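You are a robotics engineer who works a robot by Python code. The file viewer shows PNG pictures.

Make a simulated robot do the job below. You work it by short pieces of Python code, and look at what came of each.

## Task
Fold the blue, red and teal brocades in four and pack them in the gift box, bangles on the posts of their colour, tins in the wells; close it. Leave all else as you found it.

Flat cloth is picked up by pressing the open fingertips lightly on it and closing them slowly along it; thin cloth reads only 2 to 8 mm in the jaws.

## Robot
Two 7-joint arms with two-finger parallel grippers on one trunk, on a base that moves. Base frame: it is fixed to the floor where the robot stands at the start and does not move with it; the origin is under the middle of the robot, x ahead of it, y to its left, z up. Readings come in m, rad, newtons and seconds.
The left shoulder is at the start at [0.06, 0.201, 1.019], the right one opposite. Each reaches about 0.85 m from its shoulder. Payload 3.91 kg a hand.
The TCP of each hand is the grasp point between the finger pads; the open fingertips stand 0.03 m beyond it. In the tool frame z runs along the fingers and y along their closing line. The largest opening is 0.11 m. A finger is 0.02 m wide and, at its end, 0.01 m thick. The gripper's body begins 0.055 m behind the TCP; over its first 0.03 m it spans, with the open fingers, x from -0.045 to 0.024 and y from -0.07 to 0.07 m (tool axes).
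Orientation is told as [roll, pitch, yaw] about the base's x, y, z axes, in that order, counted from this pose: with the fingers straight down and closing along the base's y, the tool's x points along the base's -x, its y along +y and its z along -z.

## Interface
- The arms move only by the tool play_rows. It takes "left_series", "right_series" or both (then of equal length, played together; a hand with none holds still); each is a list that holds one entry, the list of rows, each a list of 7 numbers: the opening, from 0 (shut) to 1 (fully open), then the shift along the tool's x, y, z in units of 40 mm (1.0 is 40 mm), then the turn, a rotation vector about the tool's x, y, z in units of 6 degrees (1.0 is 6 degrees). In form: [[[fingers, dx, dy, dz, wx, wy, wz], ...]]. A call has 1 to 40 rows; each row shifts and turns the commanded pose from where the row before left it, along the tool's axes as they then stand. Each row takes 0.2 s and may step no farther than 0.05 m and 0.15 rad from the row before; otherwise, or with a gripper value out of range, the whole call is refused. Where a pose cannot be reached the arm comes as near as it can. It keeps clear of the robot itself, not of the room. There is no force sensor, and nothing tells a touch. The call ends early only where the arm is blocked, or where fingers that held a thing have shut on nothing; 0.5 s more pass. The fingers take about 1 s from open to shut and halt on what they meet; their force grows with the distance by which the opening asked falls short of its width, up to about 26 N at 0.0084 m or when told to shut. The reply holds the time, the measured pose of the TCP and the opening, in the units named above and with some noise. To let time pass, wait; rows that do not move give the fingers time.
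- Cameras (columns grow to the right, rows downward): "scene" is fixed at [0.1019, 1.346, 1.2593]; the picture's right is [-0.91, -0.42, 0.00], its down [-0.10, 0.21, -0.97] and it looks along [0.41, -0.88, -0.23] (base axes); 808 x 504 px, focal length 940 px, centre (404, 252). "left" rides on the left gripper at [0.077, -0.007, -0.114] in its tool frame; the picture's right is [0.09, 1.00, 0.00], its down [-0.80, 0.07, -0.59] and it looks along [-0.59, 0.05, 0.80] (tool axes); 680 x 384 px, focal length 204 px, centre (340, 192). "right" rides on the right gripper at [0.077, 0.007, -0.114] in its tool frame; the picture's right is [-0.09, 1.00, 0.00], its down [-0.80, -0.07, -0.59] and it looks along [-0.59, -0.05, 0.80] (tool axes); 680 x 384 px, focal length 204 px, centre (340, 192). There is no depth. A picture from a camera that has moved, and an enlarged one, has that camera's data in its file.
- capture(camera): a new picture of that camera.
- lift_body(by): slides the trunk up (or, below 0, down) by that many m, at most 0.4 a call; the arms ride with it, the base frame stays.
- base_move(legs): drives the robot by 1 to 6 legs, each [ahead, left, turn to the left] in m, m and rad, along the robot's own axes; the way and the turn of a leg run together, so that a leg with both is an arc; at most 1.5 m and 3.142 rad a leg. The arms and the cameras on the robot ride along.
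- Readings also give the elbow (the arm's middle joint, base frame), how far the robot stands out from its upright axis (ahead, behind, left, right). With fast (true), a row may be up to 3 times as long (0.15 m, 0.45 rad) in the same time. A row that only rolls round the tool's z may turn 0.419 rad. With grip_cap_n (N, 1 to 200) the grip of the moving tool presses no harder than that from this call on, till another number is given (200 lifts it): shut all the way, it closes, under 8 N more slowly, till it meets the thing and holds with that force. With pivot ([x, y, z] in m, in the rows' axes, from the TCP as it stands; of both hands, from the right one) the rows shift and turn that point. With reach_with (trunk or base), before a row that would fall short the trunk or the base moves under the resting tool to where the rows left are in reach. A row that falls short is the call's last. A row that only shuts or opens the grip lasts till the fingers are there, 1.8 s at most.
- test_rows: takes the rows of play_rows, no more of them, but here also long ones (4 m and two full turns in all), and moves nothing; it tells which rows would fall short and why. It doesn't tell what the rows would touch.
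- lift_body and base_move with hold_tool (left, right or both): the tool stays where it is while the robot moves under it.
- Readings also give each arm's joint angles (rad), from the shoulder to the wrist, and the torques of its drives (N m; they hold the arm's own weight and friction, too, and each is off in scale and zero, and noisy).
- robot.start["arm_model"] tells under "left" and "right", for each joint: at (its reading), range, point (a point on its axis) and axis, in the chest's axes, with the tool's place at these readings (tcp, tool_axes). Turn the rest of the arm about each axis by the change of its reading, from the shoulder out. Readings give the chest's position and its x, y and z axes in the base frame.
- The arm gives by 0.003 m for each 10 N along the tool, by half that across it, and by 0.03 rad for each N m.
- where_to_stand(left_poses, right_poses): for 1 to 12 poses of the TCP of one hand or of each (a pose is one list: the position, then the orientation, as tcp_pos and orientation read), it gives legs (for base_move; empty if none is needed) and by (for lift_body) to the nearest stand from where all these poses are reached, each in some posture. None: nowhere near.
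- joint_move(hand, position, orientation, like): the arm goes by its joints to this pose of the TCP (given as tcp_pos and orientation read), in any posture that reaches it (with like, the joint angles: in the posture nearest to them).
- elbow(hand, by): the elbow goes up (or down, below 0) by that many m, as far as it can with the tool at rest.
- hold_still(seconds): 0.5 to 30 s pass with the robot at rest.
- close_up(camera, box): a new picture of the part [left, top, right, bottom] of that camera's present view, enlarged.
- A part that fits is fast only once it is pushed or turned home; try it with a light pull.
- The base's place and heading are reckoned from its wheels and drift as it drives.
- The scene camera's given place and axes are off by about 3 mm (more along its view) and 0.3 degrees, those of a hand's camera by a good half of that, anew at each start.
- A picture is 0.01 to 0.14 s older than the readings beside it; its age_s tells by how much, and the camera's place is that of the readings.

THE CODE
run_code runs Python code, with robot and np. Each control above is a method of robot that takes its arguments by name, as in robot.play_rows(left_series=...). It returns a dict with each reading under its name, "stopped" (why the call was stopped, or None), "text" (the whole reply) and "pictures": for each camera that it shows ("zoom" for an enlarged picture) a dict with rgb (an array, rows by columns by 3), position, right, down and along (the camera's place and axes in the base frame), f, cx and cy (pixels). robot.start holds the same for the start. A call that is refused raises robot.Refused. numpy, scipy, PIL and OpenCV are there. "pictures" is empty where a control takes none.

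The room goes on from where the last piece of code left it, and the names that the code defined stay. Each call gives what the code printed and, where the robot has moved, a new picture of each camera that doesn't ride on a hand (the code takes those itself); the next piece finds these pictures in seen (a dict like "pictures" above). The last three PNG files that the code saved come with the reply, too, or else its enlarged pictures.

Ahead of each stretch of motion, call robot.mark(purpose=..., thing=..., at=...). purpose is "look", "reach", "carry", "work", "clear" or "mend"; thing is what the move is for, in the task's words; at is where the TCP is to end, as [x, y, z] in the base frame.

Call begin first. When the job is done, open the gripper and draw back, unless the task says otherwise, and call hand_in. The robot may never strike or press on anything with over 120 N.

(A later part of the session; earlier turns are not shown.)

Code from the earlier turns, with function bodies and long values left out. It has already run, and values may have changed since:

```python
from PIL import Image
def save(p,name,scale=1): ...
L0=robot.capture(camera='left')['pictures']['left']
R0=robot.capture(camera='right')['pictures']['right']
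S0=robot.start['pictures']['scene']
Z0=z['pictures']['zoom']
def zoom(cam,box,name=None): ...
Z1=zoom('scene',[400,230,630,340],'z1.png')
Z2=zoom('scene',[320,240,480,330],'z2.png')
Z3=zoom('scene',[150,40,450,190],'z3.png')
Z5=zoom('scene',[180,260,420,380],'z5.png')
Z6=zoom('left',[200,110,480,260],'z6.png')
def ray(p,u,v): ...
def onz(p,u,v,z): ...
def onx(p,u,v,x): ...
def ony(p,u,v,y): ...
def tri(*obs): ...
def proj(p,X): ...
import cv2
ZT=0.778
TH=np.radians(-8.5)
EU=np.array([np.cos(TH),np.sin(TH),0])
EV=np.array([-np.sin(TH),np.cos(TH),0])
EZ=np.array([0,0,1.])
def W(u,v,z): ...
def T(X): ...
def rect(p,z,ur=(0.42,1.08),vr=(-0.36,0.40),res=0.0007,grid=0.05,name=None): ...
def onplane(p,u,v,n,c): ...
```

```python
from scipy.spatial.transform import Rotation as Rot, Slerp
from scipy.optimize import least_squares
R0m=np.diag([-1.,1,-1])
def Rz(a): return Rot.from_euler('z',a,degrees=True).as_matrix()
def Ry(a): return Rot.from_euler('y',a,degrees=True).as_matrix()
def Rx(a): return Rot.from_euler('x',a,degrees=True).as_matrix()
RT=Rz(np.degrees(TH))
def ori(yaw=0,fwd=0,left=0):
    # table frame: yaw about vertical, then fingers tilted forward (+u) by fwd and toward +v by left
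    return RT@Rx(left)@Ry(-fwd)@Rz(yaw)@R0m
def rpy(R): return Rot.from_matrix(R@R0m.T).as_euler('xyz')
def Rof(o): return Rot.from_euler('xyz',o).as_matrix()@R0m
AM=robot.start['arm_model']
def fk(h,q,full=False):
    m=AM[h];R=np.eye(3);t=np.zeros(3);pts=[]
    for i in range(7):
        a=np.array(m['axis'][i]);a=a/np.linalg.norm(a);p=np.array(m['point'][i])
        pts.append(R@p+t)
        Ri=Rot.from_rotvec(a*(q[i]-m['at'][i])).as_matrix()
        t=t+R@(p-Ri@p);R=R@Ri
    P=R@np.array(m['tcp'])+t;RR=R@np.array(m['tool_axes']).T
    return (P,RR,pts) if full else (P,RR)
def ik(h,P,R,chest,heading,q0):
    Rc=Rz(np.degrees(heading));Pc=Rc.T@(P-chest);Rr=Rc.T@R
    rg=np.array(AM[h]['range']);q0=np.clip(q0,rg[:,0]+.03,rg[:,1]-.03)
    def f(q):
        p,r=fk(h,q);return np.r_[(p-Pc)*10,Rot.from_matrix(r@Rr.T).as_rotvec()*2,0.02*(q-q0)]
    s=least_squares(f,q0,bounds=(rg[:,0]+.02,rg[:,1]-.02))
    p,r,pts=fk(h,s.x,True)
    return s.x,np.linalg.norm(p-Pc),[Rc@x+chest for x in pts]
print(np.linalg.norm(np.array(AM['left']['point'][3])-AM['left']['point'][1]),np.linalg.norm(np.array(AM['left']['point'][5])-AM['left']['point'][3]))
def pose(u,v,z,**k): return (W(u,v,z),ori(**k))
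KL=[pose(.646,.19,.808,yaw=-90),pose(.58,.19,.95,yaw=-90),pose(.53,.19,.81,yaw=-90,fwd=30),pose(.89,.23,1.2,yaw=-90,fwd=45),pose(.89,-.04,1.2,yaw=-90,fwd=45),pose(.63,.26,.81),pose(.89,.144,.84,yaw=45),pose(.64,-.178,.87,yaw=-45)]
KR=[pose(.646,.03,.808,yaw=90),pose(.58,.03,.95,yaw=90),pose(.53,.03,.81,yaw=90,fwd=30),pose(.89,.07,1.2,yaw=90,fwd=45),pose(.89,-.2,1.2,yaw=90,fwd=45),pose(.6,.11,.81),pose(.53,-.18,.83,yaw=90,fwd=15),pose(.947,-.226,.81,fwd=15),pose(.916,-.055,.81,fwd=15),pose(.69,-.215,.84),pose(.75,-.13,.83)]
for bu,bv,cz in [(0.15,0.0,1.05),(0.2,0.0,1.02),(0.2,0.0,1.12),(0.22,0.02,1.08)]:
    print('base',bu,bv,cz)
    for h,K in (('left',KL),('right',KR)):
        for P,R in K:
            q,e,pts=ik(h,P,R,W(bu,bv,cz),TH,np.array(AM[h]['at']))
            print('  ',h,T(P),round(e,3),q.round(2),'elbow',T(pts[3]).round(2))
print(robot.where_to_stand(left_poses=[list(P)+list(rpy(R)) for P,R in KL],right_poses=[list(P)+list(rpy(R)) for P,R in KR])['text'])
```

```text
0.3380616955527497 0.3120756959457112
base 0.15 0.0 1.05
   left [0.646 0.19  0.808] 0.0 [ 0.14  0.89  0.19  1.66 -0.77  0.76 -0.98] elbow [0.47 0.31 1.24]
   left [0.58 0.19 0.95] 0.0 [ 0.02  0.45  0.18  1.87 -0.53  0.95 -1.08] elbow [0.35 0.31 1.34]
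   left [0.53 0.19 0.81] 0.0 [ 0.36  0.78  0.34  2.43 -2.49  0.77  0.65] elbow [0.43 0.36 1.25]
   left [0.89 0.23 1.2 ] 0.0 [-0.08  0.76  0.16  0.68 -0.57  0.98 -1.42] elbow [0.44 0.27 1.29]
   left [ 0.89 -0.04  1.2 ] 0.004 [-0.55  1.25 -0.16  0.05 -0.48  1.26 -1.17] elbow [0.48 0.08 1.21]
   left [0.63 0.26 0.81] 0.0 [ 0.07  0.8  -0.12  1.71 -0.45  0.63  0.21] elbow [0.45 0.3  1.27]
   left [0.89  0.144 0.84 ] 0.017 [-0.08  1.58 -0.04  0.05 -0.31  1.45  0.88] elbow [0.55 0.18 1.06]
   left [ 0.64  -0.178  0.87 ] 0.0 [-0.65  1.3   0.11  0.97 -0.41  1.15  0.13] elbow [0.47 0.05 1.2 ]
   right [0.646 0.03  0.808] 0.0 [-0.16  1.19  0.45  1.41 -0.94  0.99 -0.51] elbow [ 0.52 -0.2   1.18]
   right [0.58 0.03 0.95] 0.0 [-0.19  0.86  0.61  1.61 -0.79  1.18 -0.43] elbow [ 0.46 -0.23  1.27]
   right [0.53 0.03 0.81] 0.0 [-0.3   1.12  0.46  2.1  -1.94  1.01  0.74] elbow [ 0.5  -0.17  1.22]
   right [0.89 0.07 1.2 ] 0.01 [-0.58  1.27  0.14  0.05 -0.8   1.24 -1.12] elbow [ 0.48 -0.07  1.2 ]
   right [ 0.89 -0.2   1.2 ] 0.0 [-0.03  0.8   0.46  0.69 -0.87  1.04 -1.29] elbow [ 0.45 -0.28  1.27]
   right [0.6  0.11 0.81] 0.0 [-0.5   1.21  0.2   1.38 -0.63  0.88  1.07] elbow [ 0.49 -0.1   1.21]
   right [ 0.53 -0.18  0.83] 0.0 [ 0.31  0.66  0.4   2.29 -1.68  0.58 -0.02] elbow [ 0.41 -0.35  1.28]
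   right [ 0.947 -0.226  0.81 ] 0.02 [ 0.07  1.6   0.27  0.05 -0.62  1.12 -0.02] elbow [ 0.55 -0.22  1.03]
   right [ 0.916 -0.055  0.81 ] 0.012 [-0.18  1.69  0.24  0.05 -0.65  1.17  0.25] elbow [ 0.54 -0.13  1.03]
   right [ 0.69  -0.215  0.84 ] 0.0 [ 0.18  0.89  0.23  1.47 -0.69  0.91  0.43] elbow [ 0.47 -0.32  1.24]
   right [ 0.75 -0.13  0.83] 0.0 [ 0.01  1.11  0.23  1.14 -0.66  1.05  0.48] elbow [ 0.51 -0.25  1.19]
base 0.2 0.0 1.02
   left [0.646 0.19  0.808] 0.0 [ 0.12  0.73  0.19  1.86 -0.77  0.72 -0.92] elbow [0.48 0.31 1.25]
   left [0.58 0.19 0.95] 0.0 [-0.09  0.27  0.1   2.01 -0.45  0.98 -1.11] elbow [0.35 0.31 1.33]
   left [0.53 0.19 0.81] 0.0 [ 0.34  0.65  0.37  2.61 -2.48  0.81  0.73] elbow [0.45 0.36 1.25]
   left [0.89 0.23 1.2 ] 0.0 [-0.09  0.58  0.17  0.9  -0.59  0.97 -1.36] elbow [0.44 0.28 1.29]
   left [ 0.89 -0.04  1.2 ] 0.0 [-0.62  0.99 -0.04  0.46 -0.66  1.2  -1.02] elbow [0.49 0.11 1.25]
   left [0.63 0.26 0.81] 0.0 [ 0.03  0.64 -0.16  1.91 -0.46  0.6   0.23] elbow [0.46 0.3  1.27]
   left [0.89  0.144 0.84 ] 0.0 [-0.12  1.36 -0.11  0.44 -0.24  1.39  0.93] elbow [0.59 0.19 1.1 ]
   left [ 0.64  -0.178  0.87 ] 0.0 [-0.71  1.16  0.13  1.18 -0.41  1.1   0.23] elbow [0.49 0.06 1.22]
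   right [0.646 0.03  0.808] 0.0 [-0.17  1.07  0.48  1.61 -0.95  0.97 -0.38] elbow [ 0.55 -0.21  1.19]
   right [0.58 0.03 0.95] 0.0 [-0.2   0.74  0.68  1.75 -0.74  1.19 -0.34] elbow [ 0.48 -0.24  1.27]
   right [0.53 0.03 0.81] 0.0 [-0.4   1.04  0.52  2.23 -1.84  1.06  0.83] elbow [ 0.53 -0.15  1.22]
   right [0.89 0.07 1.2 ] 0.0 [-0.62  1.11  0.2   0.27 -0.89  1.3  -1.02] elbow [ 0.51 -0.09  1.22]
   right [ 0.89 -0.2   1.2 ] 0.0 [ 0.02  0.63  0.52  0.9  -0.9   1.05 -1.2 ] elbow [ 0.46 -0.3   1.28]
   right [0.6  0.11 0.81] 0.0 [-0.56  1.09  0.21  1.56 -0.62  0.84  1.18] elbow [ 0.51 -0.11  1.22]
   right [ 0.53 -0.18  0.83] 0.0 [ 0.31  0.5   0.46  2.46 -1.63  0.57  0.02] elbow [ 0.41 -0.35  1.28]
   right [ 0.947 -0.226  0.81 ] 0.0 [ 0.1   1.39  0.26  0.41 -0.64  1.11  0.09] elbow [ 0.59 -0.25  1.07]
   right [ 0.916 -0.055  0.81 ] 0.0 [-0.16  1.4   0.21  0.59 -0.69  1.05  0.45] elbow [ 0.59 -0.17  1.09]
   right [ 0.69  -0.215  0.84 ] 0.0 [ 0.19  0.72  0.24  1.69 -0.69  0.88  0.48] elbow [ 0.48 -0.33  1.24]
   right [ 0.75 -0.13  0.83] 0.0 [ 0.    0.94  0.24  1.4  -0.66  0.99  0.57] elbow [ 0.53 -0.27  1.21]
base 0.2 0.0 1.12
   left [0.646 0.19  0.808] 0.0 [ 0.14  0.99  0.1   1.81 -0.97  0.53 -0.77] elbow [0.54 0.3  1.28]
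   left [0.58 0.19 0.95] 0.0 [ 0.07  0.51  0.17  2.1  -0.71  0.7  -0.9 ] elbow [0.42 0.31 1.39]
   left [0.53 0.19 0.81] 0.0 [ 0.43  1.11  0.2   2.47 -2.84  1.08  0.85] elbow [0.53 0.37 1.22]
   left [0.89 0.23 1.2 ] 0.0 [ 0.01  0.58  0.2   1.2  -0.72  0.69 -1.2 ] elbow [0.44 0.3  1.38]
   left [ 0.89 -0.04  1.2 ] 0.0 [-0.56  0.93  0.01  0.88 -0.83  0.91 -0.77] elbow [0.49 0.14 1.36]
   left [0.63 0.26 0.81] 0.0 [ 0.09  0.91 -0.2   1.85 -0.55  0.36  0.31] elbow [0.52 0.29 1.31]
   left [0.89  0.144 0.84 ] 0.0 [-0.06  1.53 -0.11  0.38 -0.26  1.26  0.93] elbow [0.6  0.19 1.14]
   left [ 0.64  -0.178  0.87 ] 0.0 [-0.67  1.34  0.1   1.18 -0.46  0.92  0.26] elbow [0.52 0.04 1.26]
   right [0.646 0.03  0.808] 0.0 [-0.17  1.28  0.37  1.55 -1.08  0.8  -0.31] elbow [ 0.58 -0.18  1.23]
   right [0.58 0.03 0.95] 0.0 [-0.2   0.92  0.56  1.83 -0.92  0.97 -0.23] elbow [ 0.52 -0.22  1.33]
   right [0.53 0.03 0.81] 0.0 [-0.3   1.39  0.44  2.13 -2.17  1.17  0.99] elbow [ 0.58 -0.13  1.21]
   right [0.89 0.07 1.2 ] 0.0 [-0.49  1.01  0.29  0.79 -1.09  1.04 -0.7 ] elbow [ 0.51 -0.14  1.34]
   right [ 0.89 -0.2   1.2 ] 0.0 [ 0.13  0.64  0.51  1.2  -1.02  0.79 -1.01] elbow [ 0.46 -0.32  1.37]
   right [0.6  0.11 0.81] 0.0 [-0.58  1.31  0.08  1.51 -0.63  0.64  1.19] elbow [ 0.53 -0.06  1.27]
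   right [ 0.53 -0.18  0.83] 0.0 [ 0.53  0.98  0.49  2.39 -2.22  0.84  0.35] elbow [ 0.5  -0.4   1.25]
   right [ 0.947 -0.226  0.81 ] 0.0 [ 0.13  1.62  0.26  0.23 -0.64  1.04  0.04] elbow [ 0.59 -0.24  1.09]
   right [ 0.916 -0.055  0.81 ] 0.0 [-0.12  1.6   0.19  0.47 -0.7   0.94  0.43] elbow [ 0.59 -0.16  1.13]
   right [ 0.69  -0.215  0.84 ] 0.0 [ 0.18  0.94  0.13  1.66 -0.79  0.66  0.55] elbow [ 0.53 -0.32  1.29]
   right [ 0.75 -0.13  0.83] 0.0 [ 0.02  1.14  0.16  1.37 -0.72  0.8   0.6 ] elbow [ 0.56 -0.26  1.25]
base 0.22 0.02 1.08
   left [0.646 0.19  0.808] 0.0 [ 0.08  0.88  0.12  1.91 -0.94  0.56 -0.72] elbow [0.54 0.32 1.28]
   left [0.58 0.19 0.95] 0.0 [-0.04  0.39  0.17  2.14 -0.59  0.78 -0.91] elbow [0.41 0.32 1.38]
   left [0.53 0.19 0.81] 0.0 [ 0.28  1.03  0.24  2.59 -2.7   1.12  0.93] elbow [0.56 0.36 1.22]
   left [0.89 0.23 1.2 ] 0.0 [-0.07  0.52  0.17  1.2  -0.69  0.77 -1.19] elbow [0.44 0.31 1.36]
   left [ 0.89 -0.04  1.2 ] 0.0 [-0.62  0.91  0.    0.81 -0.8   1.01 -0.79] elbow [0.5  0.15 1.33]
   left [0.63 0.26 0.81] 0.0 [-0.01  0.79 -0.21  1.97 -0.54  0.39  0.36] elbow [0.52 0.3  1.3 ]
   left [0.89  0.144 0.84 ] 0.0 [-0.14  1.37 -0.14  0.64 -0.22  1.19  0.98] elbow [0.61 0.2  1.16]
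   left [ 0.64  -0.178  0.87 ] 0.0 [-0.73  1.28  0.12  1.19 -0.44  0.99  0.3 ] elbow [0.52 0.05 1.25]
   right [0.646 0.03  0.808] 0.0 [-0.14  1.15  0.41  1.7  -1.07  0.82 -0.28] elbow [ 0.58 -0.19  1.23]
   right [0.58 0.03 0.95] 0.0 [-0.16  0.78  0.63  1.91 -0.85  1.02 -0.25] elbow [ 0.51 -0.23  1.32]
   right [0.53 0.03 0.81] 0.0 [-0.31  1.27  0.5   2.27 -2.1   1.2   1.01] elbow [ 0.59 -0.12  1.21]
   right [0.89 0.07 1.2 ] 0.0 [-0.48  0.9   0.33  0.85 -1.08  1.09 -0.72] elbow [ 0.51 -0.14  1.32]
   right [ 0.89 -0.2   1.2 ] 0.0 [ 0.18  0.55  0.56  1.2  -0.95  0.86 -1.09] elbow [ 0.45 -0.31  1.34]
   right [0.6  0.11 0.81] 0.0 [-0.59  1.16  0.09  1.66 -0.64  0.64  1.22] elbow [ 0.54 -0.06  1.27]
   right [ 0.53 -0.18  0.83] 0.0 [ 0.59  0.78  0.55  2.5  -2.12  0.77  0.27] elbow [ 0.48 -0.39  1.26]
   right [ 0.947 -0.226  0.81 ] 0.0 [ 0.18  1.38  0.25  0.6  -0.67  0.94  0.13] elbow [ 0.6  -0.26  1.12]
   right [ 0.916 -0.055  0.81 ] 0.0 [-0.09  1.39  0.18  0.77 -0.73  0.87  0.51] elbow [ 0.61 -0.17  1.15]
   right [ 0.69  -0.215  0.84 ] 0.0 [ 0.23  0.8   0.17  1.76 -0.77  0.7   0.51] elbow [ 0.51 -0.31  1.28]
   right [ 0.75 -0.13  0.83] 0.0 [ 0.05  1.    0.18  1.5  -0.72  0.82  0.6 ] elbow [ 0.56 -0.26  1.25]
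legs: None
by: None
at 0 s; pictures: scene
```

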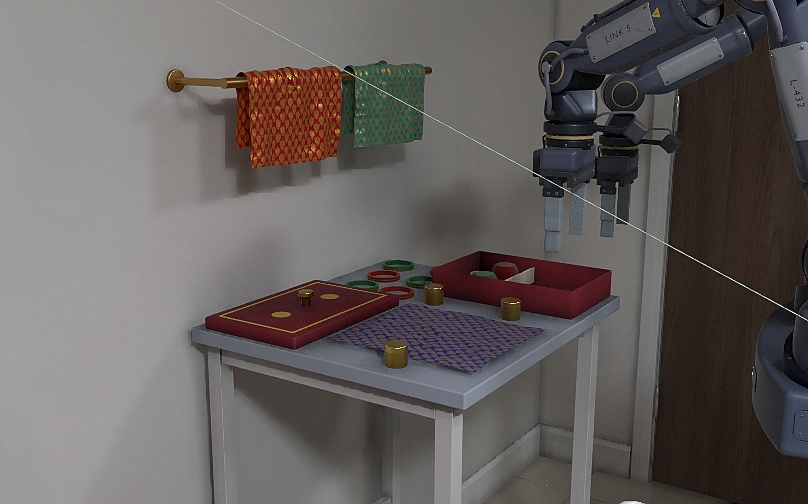

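```python
# extra start pictures for later calibration
CAL0=dict(r_box=zoom('right',[260,100,440,220]),l_box=zoom('left',[0,80,200,200]),r_blue=zoom('right',[440,120,680,255]))
tgt=W(0.2,0.01,0)[:2]-np.array([0.0004,0.0034]);th=TH
V=np.array([[np.sin(th)/th,-(1-np.cos(th))/th],[(1-np.cos(th))/th,np.sin(th)/th]])
al=np.linalg.solve(V,tgt);print(al)
robot.mark(purpose='reach',thing='blue brocade',at=[float(x) for x in W(0.646,0.19,0.81)])
r=robot.base_move(legs=[[float(al[0]),float(al[1]),float(th)]])
print(r['text']);last=r
L1=robot.capture(camera='left')['pictures']['left'];R1=robot.capture(camera='right')['pictures']['right']
save(L1,'l1.png',2);save(R1,'r1.png',2)
```

```text
[ 0.2002 -0.0083]
time: 1.9
left_tcp_pos: [0.6475, 0.0295, 1.0072]
left_orientation: [0.0, 0.004, -0.148]
left_gripper_width: 0.11
left_joint angles: [-0.417, 0.387, -0.056, 1.719, -0.328, 1.185, 0.511]
left_joint torques: [-3.34, -8.68, 1.92, -4.82, -0.02, 0.06, -0.01]
left_elbow: [0.418, 0.208, 1.331]
right_tcp_pos: [0.6026, -0.3431, 0.9516]
right_orientation: [0.002, 0.004, -0.15]
right_gripper_width: 0.11
right_joint angles: [0.288, 0.372, 0.347, 1.784, -0.539, 1.089, 0.314]
right_joint torques: [-3.47, -11.85, 4.08, -5.41, 0.0, 0.0, -0.22]
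right_elbow: [0.328, -0.388, 1.303]
trunk travel left (down, up): [-0.463, 0.127]
robot x, y, heading: [0.2008, -0.0228, -0.149]
stands out: [0.49, 0.29, 0.33, 0.41]
chest position: [0.2061, -0.0237, 1.0187]
chest axes: [[0.9887, -0.1499, -0.002], [0.1499, 0.9887, 0.0004], [0.0019, -0.0007, 1.0]]
at 2 s; pictures: scene, l1.png, r1.png
```

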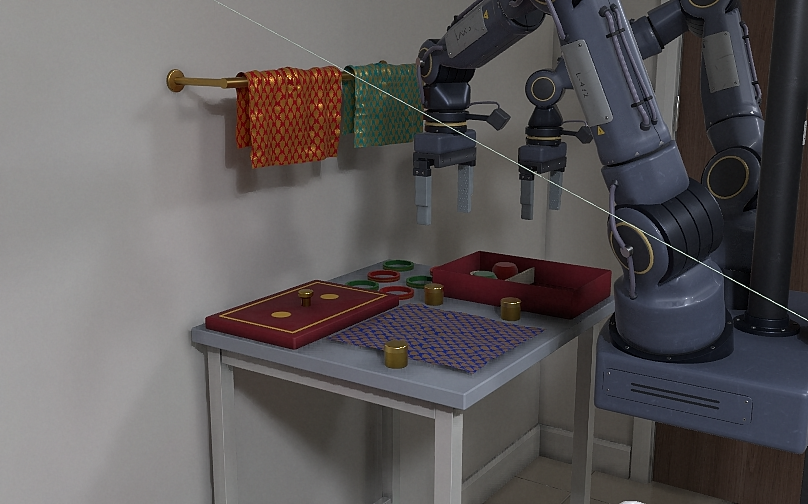

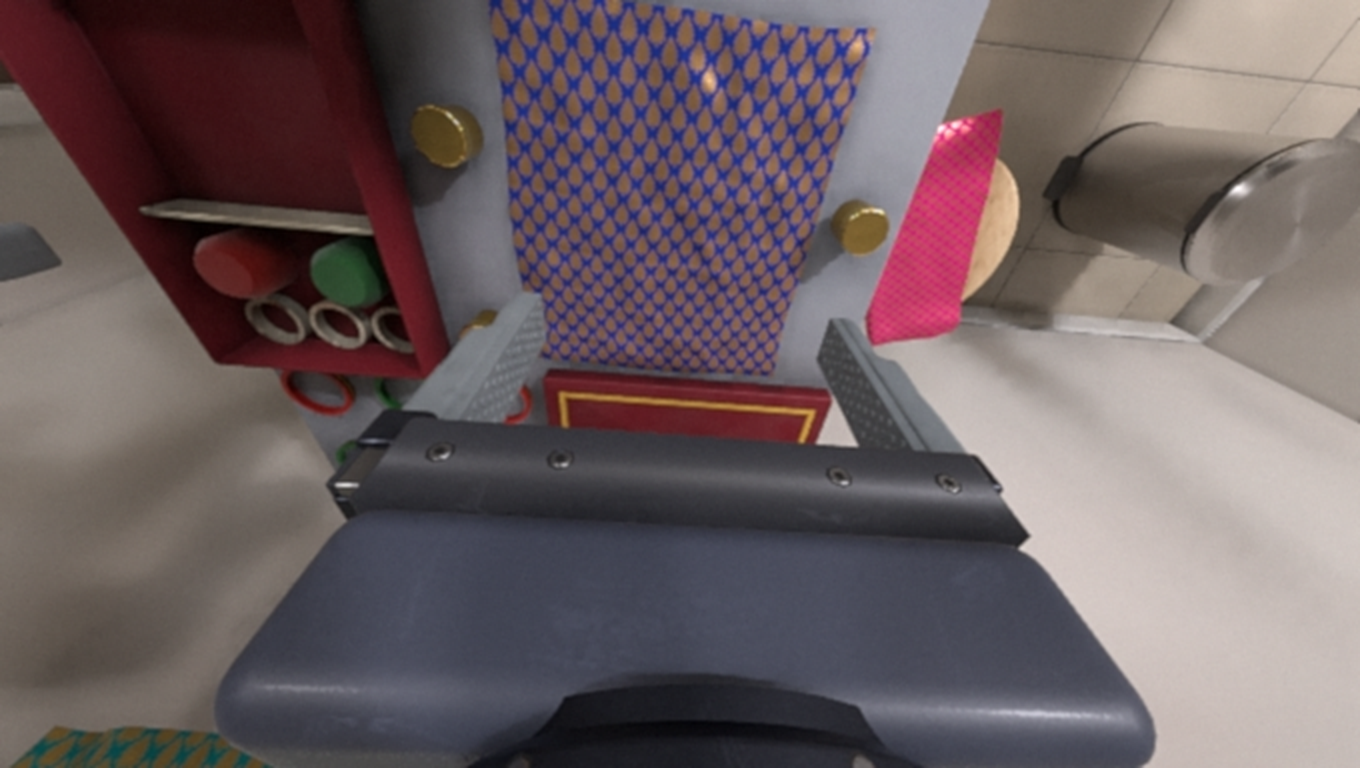

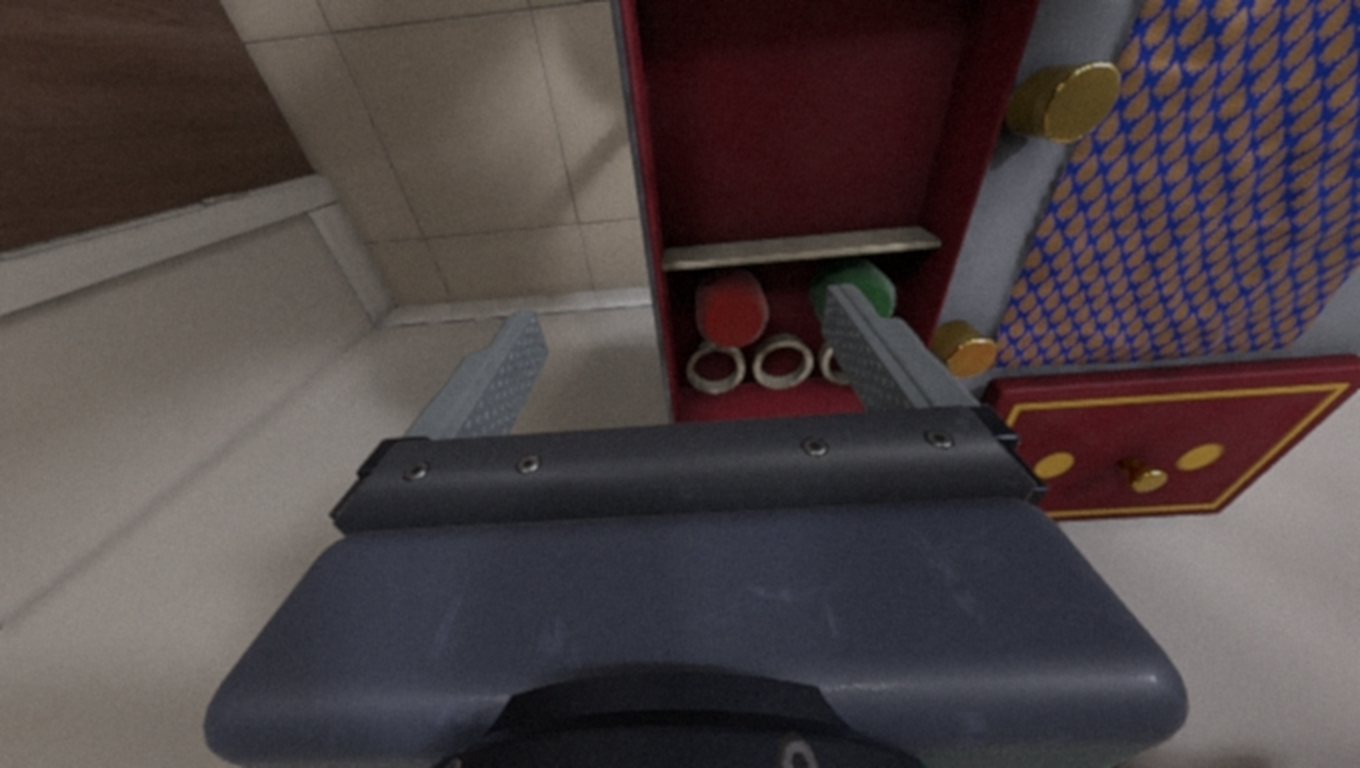

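```python
a=rect(L1,ZT+0.002,ur=(0.47,0.87),vr=(-0.32,0.33),res=0.0006,name='t1.png')
b=rect(R1,ZT+0.002,ur=(0.47,1.0),vr=(-0.32,0.33),res=0.0006,name='t2.png')
R1a=zoom('right',[310,90,510,220],'r1a.png')
L1a=zoom('left',[50,80,250,220])
L1b=zoom('left',[220,0,460,200])
print(L1['position'],R1['position'],T(L1['position']),T(R1['position']))
```

```text
[0.5705 0.035  1.1215] [ 0.5275 -0.3244  1.0663] [0.5591 0.1189 1.1215] [ 0.5697 -0.2429  1.0663]
at 2 s; pictures: t1.png, t2.png, r1a.png
```

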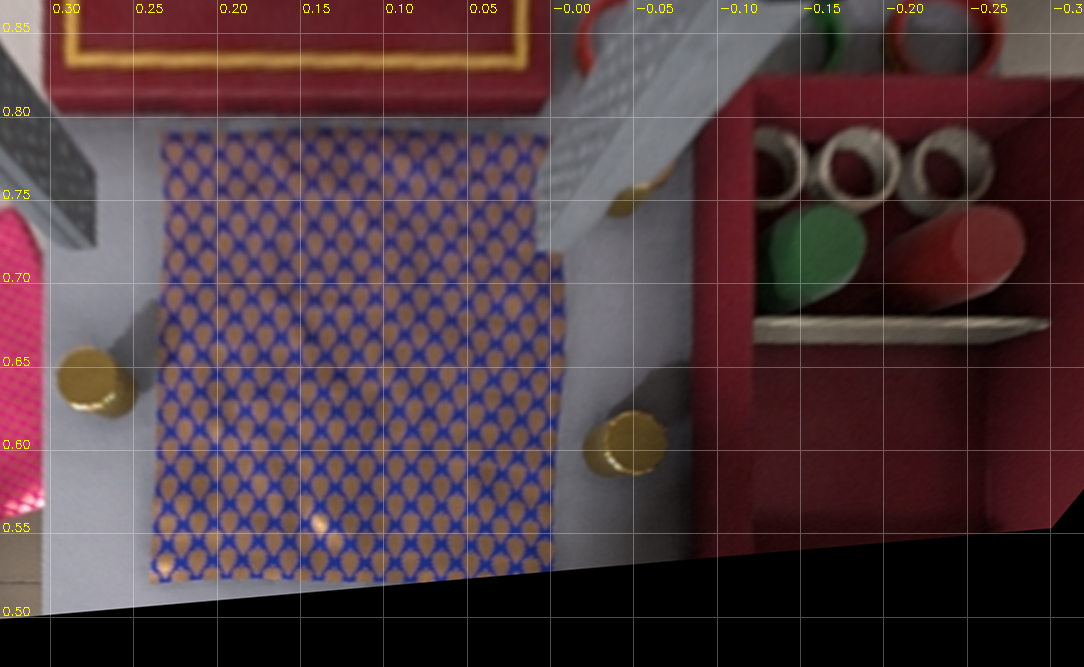

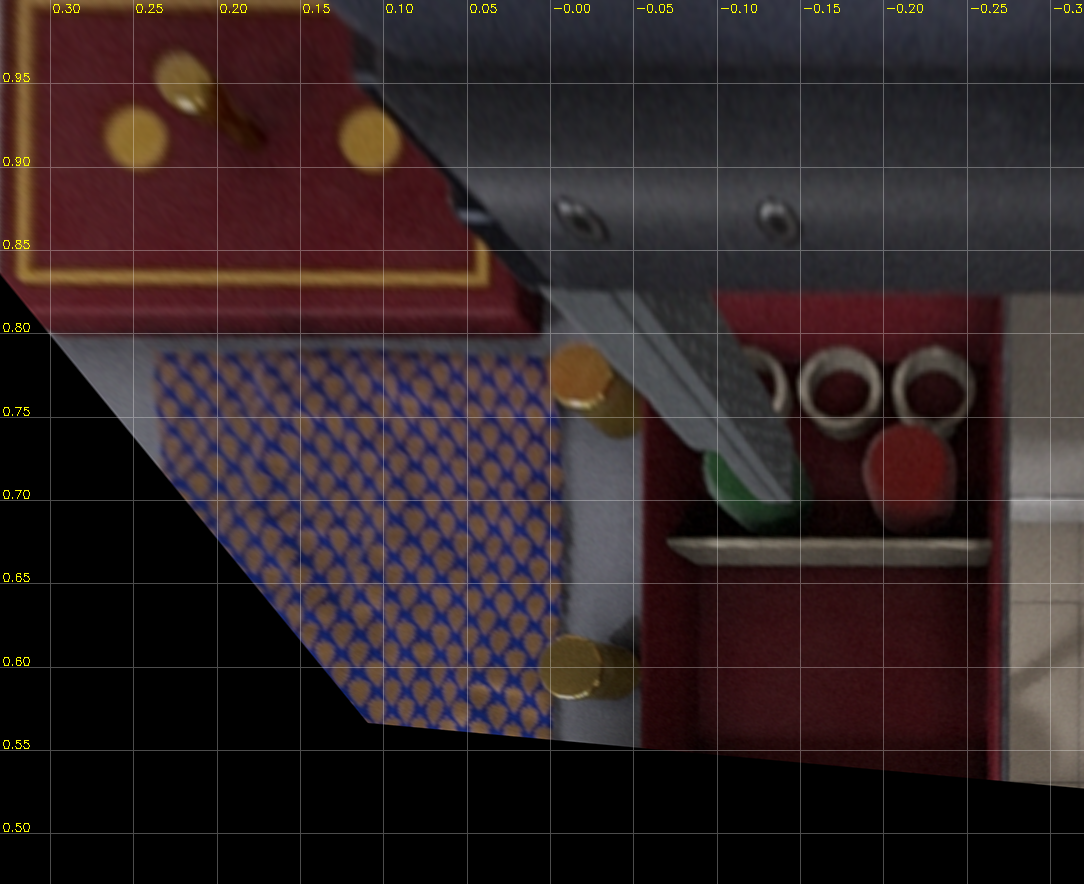

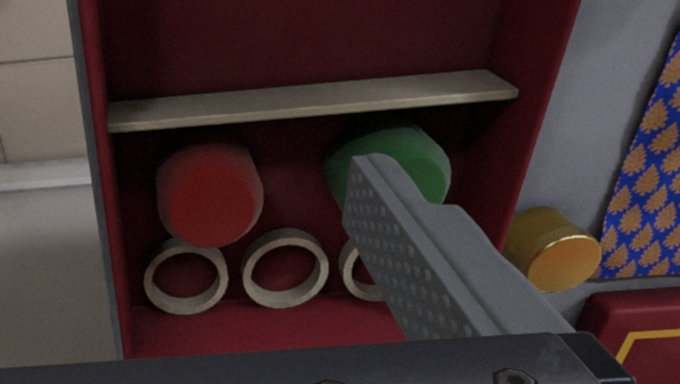

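```python
CMD={}
def sync(r,hands=('left','right'),g=None):
    for h in hands:
        CMD[h]=dict(P=np.array(r[h+'_tcp_pos'],float),R=Rof(r[h+'_orientation']),g=(CMD[h]['g'] if h in CMD else r[h+'_gripper_width']))
sync(last)
def wp(u,v,z,R=None,g=None,s=None,tip=False,**k):
    # table coordinates; tip=True: (u,v,z) is the middle between the fingertips
    if R is None: R=ori(**k)
    P=W(u,v,z)
    if tip: P=P-R[:,2]*0.03
    return dict(P=P,R=R,g=g,s=s)
def plan(ways,v=0.036,w=0.125,smooth=1.6):
    hs=list(ways);n=len(ways[hs[0]]);ts=[0.]
    K={h:[CMD[h]]+[dict(x) for x in ways[h]] for h in hs}
    for i in range(1,n+1):
        dt=0.3
        for h in hs:
            a,b=K[h][i-1],K[h][i]
            if b['g'] is None: b['g']=a['g']
            sp=b.get('s') or v
            dt=max(dt,np.linalg.norm(b['P']-a['P'])/sp,Rot.from_matrix(a['R'].T@b['R']).magnitude()/w,b.get('n',0))
        ts.append(ts[-1]+dt)
    N=int(np.ceil(ts[-1]+smooth-1e-6));N=max(N,1)
    ts=np.array(ts)*(N-smooth)/ts[-1]
    out={}
    for h in hs:
        Ps=np.array([k['P'] for k in K[h]]);sl=Slerp(ts,Rot.from_matrix([k['R'] for k in K[h]]));gs=[k['g'] for k in K[h]]
        seq=[];gprev=CMD[h]['g']
        for j in range(1,N+1):
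            tt=np.clip(np.linspace(j-smooth,j,9),0,ts[-1])
            P=np.array([np.interp(tt,ts,Ps[:,c]).mean() for c in range(3)])
            R=sl(tt).mean().as_matrix()
            g=float(np.interp(min(j,ts[-1]),ts,gs))
            gend=gs[min(int(np.searchsorted(ts,min(j,ts[-1])-1e-9)),n)]
            if abs(g-gend)<0.004: g=gend
            if abs(g-gprev)<0.004 and g!=gend: g=gprev
            gprev=g
            seq.append(dict(P=P,R=R,g=g))
        out[h]=seq
    return out
def torows(start,seq):
    rows=[];P,R=start['P'],start['R']
    for k in seq:
        d=R.T@(k['P']-P)/0.04;wv=Rot.from_matrix(R.T@k['R']).as_rotvec()/np.radians(6)
        rows.append([float(np.clip(k['g']/0.11,0,1))]+[float(round(x,5)) for x in np.r_[d,wv]]);P,R=k['P'],k['R']
    return rows
def report(r):
    print('t',r.get('time'),'stopped',r['stopped'])
    for h in ('left','right'):
        P=np.array(r[h+'_tcp_pos']);R=Rof(r[h+'_orientation'])
        print(' ',h,'tcp',T(P),'tip',T(P+R[:,2]*.03),'err mm',(T(P-CMD[h]['P'])*1e3).round(1),'rot',(Rot.from_matrix(R@CMD[h]['R'].T).as_rotvec()).round(3),'w',r[h+'_gripper_width'])
        print('     q',r[h+'_joint angles'],'tq',r[h+'_joint torques'])
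    print('  chest',r['chest position'])
def test(seqs):
    r=robot.test_rows(**{h+'_series':[torows(CMD[h],s)[:40]] for h,s in seqs.items()});print('test:',len(next(iter(seqs.values()))),'rows;',r['text']);return r
def play(seqs,quiet=False,**kw):
    global last
    N=len(next(iter(seqs.values())))
    for i in range(0,N,40):
        r=robot.play_rows(**{h+'_series':[torows(CMD[h],s[i:i+40])] for h,s in seqs.items()},**kw)
        last=r
        for h,s in seqs.items(): CMD[h]=dict(s[i:i+40][-1])
        if r['stopped']:
            print('STOPPED',r['text']);break
    if not quiet: report(r)
    return r
def mark(purpose,thing,P): robot.mark(purpose=purpose,thing=thing,at=[float(x) for x in P])
def cap(c): return robot.capture(camera=c)['pictures'][c]
UC=0.6555
pl=plan({'left':[wp(UC,0.185,0.90,tip=True,yaw=-70,g=0.06),wp(UC,0.196,ZT+0.035,tip=True,yaw=-90,g=0.05)],
         'right':[wp(UC,-0.01,0.89,tip=True,yaw=70,g=0.06),wp(UC,0.036,ZT+0.035,tip=True,yaw=90,g=0.05)]})
t=test(pl)
```

```text
test: 15 rows; every row is in reach
at 2 s; pictures: scene
```

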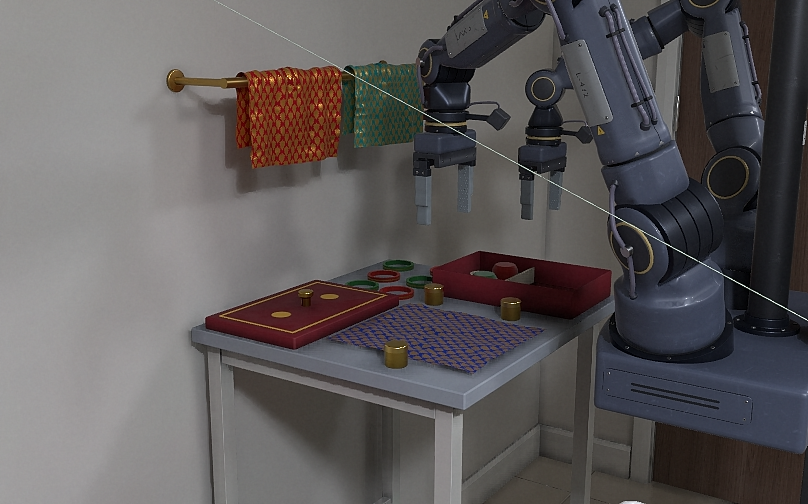

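```python
CAL1=dict(r_lid=zoom('right',[480,160,680,273]),r_tin=zoom('right',[440,0,640,113]),l_far=zoom('left',[250,140,430,242]),l_near=zoom('left',[190,0,450,147]),l_tin=zoom('left',[380,60,500,128]),s_f=zoom('scene',[400,140,580,252]),read=last)
mark('reach','blue brocade',W(UC,0.196,ZT+0.03))
r=play(pl)
L2=cap('left');R2=cap('right');save(L2,'l.png',2);save(R2,'r.png',2)
```

```text
t 6.1 stopped None
  left tcp [0.6547 0.1962 0.8442] tip [0.6548 0.1962 0.8142] err mm [-0.8  0.2  1.2] rot [-0.    -0.003 -0.002] w 0.0502
     q [0.024, 0.628, 0.106, 1.866, -0.614, 0.768, -1.035] tq [-4.34, -11.24, 2.6, -3.06, -0.05, 0.03, -0.03]
  right tcp [0.6541 0.0364 0.8437] tip [0.6541 0.0363 0.8137] err mm [-1.4  0.4  0.7] rot [-0.002  0.    -0.   ] w 0.0502
     q [-0.157, 1.009, 0.557, 1.609, -0.923, 1.056, -0.393] tq [-4.42, -15.44, 5.65, -4.35, -0.01, 0.02, -0.21]
  chest [0.2065, -0.0228, 1.0186]
at 6 s; pictures: scene, l.png, r.png
```

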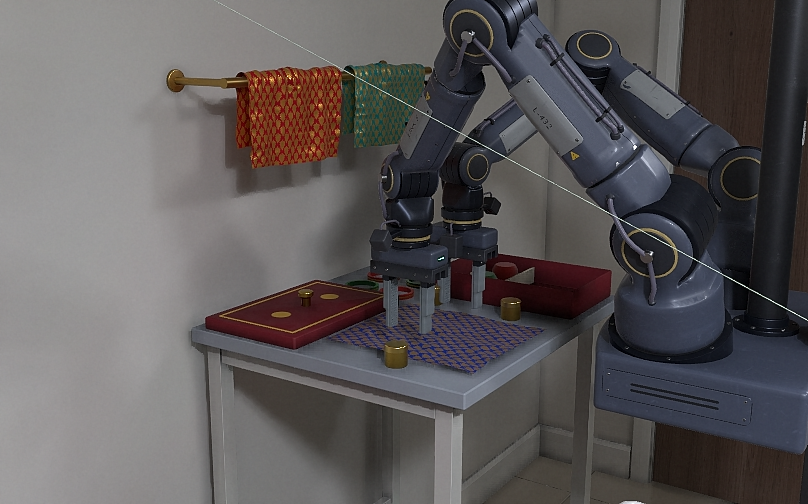

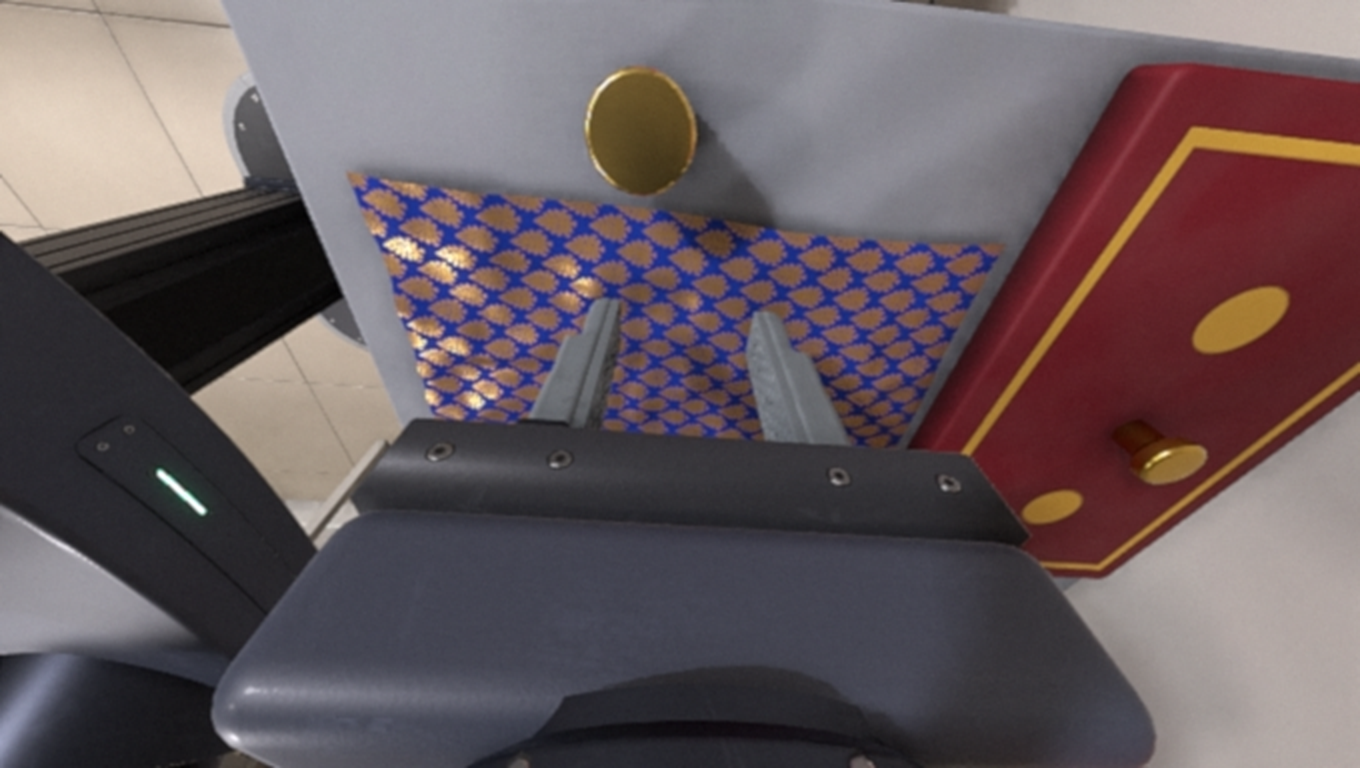

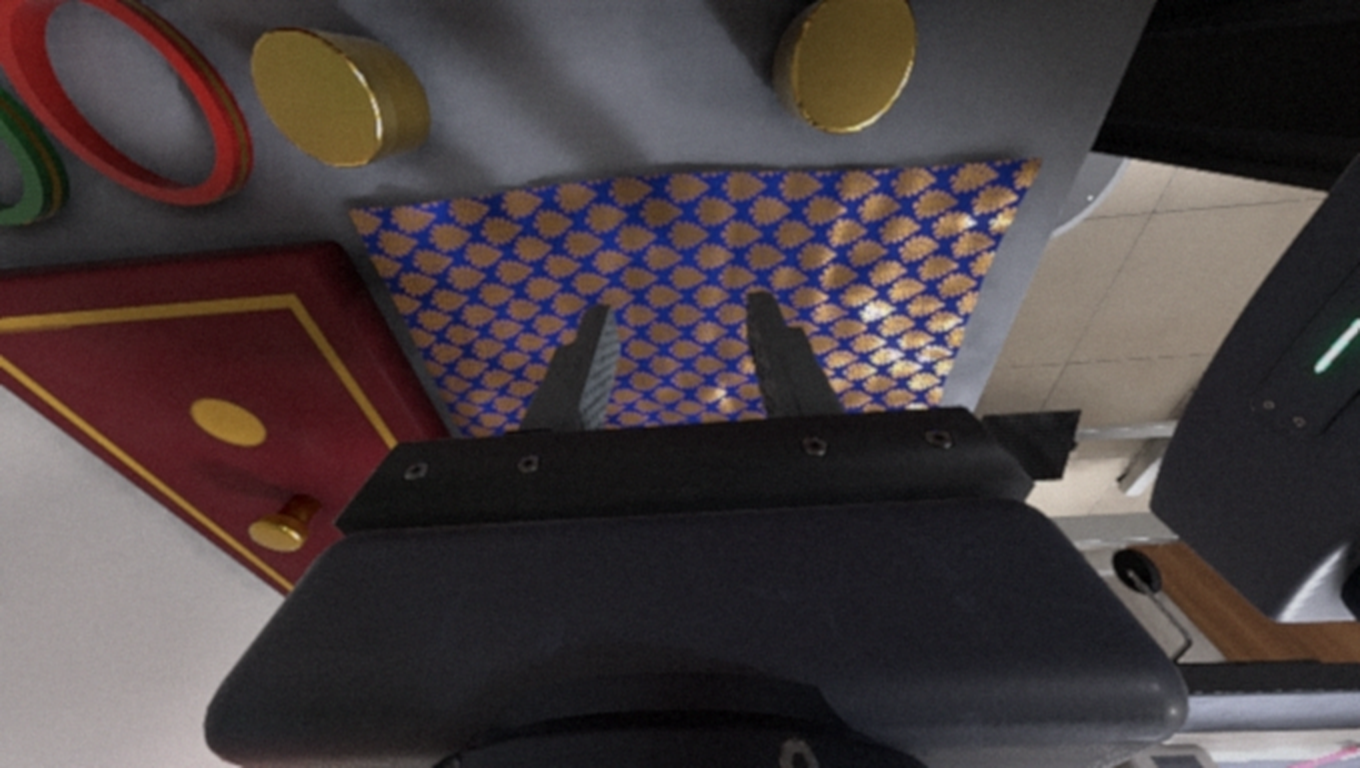

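```python
CAL2=dict(l_a=zoom('left',[160,20,380,144]),l_b=zoom('left',[440,20,680,156]),l_c=zoom('left',[480,150,680,263]),r_a=zoom('right',[0,0,240,136]),r_b=zoom('right',[0,120,240,256]),r_c=zoom('right',[340,0,560,124]),s_f=zoom('scene',[370,250,520,344]),read=last)
def patch(p,X,half=0.012,res=0.0003):
    n=int(half/res);a=np.arange(-n,n+1)*res
    U,V=np.meshgrid(-a,-a,indexing='ij')
    Y=X+U[...,None]*EU+V[...,None]*EV
    d=Y-p['position'];zz=d@p['along']
    mx=(p['cx']+p['f']*(d@p['right'])/zz-0.5).astype('float32');my=(p['cy']+p['f']*(d@p['down'])/zz-0.5).astype('float32')
    H,Wd=p['rgb'].shape[:2]
    if mx.min()<0 or my.min()<0 or mx.max()>Wd-1 or my.max()>H-1 or zz.min()<=0: return None
    im=cv2.remap(np.asarray(p['rgb']).astype('float32'),mx,my,cv2.INTER_CUBIC)
    return im
def feat(im,mode):
    s=im.sum(2)+30
    f=(im[...,0]+im[...,1]-2*im[...,2])/s if mode=='blue' else im[...,1]/s
    return cv2.GaussianBlur(f.astype('float32'),(0,0),2.5)
def match(pref,p,X,mode,half=0.013,srch=0.006,res=0.0003,off=np.zeros(3)):
    a=patch(pref,X,half,res);b=patch(p,X+off,half+srch,res)
    if a is None or b is None: return None
    m=cv2.matchTemplate(feat(b,mode),feat(a,mode),cv2.TM_CCOEFF_NORMED)
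    i,j=np.unravel_index(m.argmax(),m.shape)
    if i in(0,m.shape[0]-1) or j in (0,m.shape[1]-1): return None
    di=0.5*(m[i-1,j]-m[i+1,j])/(m[i-1,j]-2*m[i,j]+m[i+1,j]);dj=0.5*(m[i,j-1]-m[i,j+1])/(m[i,j-1]-2*m[i,j]+m[i,j+1])
    c=(m.shape[0]-1)/2
    Y=X+off-(i+di-c)*res*EU-(j+dj-c)*res*EV
    return proj(p,Y),m.max()
views={'L1':(L1,'left',1),'L2':(L2,'left',1),'R1':(R1,'right',1),'R2':(R2,'right',1),'L0':(Z6,'left',0),'R0':(CAL0['r_blue'],'right',0)}
OBS=[];PTS=[]
for u in np.arange(0.54,0.78,0.02):
    for v in np.arange(0.015,0.225,0.02):
        X=W(u,v,0.781);ob=[('L1',proj(L1,X))]
        if patch(L1,X,0.013) is None: continue
        for k in ('L2','R1','R2','L0','R0'):
            m=match(L1,views[k][0],X,'blue',off=W(-0.005,-0.004,0) if views[k][2]==0 else np.zeros(3))
            if m and m[1]>0.85: ob.append((k,m[0]))
        if len(ob)>=3:
            PTS.append(X);OBS.append(ob)
print(len(PTS),{k:sum(any(o[0]==k for o in ob) for ob in OBS) for k in views})
zs=[]
for ob in OBS:
    o=[(views[k][0],*q) for k,q in ob if views[k][2]==1]
    if len(o)>=2:
        x,e=tri(*o);zs.append(np.r_[T(x),max(e)])
zs=np.array(zs);print(np.percentile(zs[:,2],[5,25,50,75,95]),np.percentile(zs[:,3],[50,90]))
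im=np.vstack([np.hstack([CAL2['l_a']['rgb'],CAL2['l_b']['rgb']]),np.hstack([CAL2['r_a']['rgb'],CAL2['r_c']['rgb']])]);Image.fromarray(im.astype('uint8')).save('m.png')
save(CAL2['s_f'],'sf.png');save(CAL1['s_f'],'sf1.png')
```

```text
50 {'L1': 50, 'L2': 8, 'R1': 37, 'R2': 36, 'L0': 18, 'R0': 10}
[0.781  0.7816 0.7823 0.7841 0.786 ] [0.0022 0.0025]
at 6 s; pictures: m.png, sf.png, sf1.png
```

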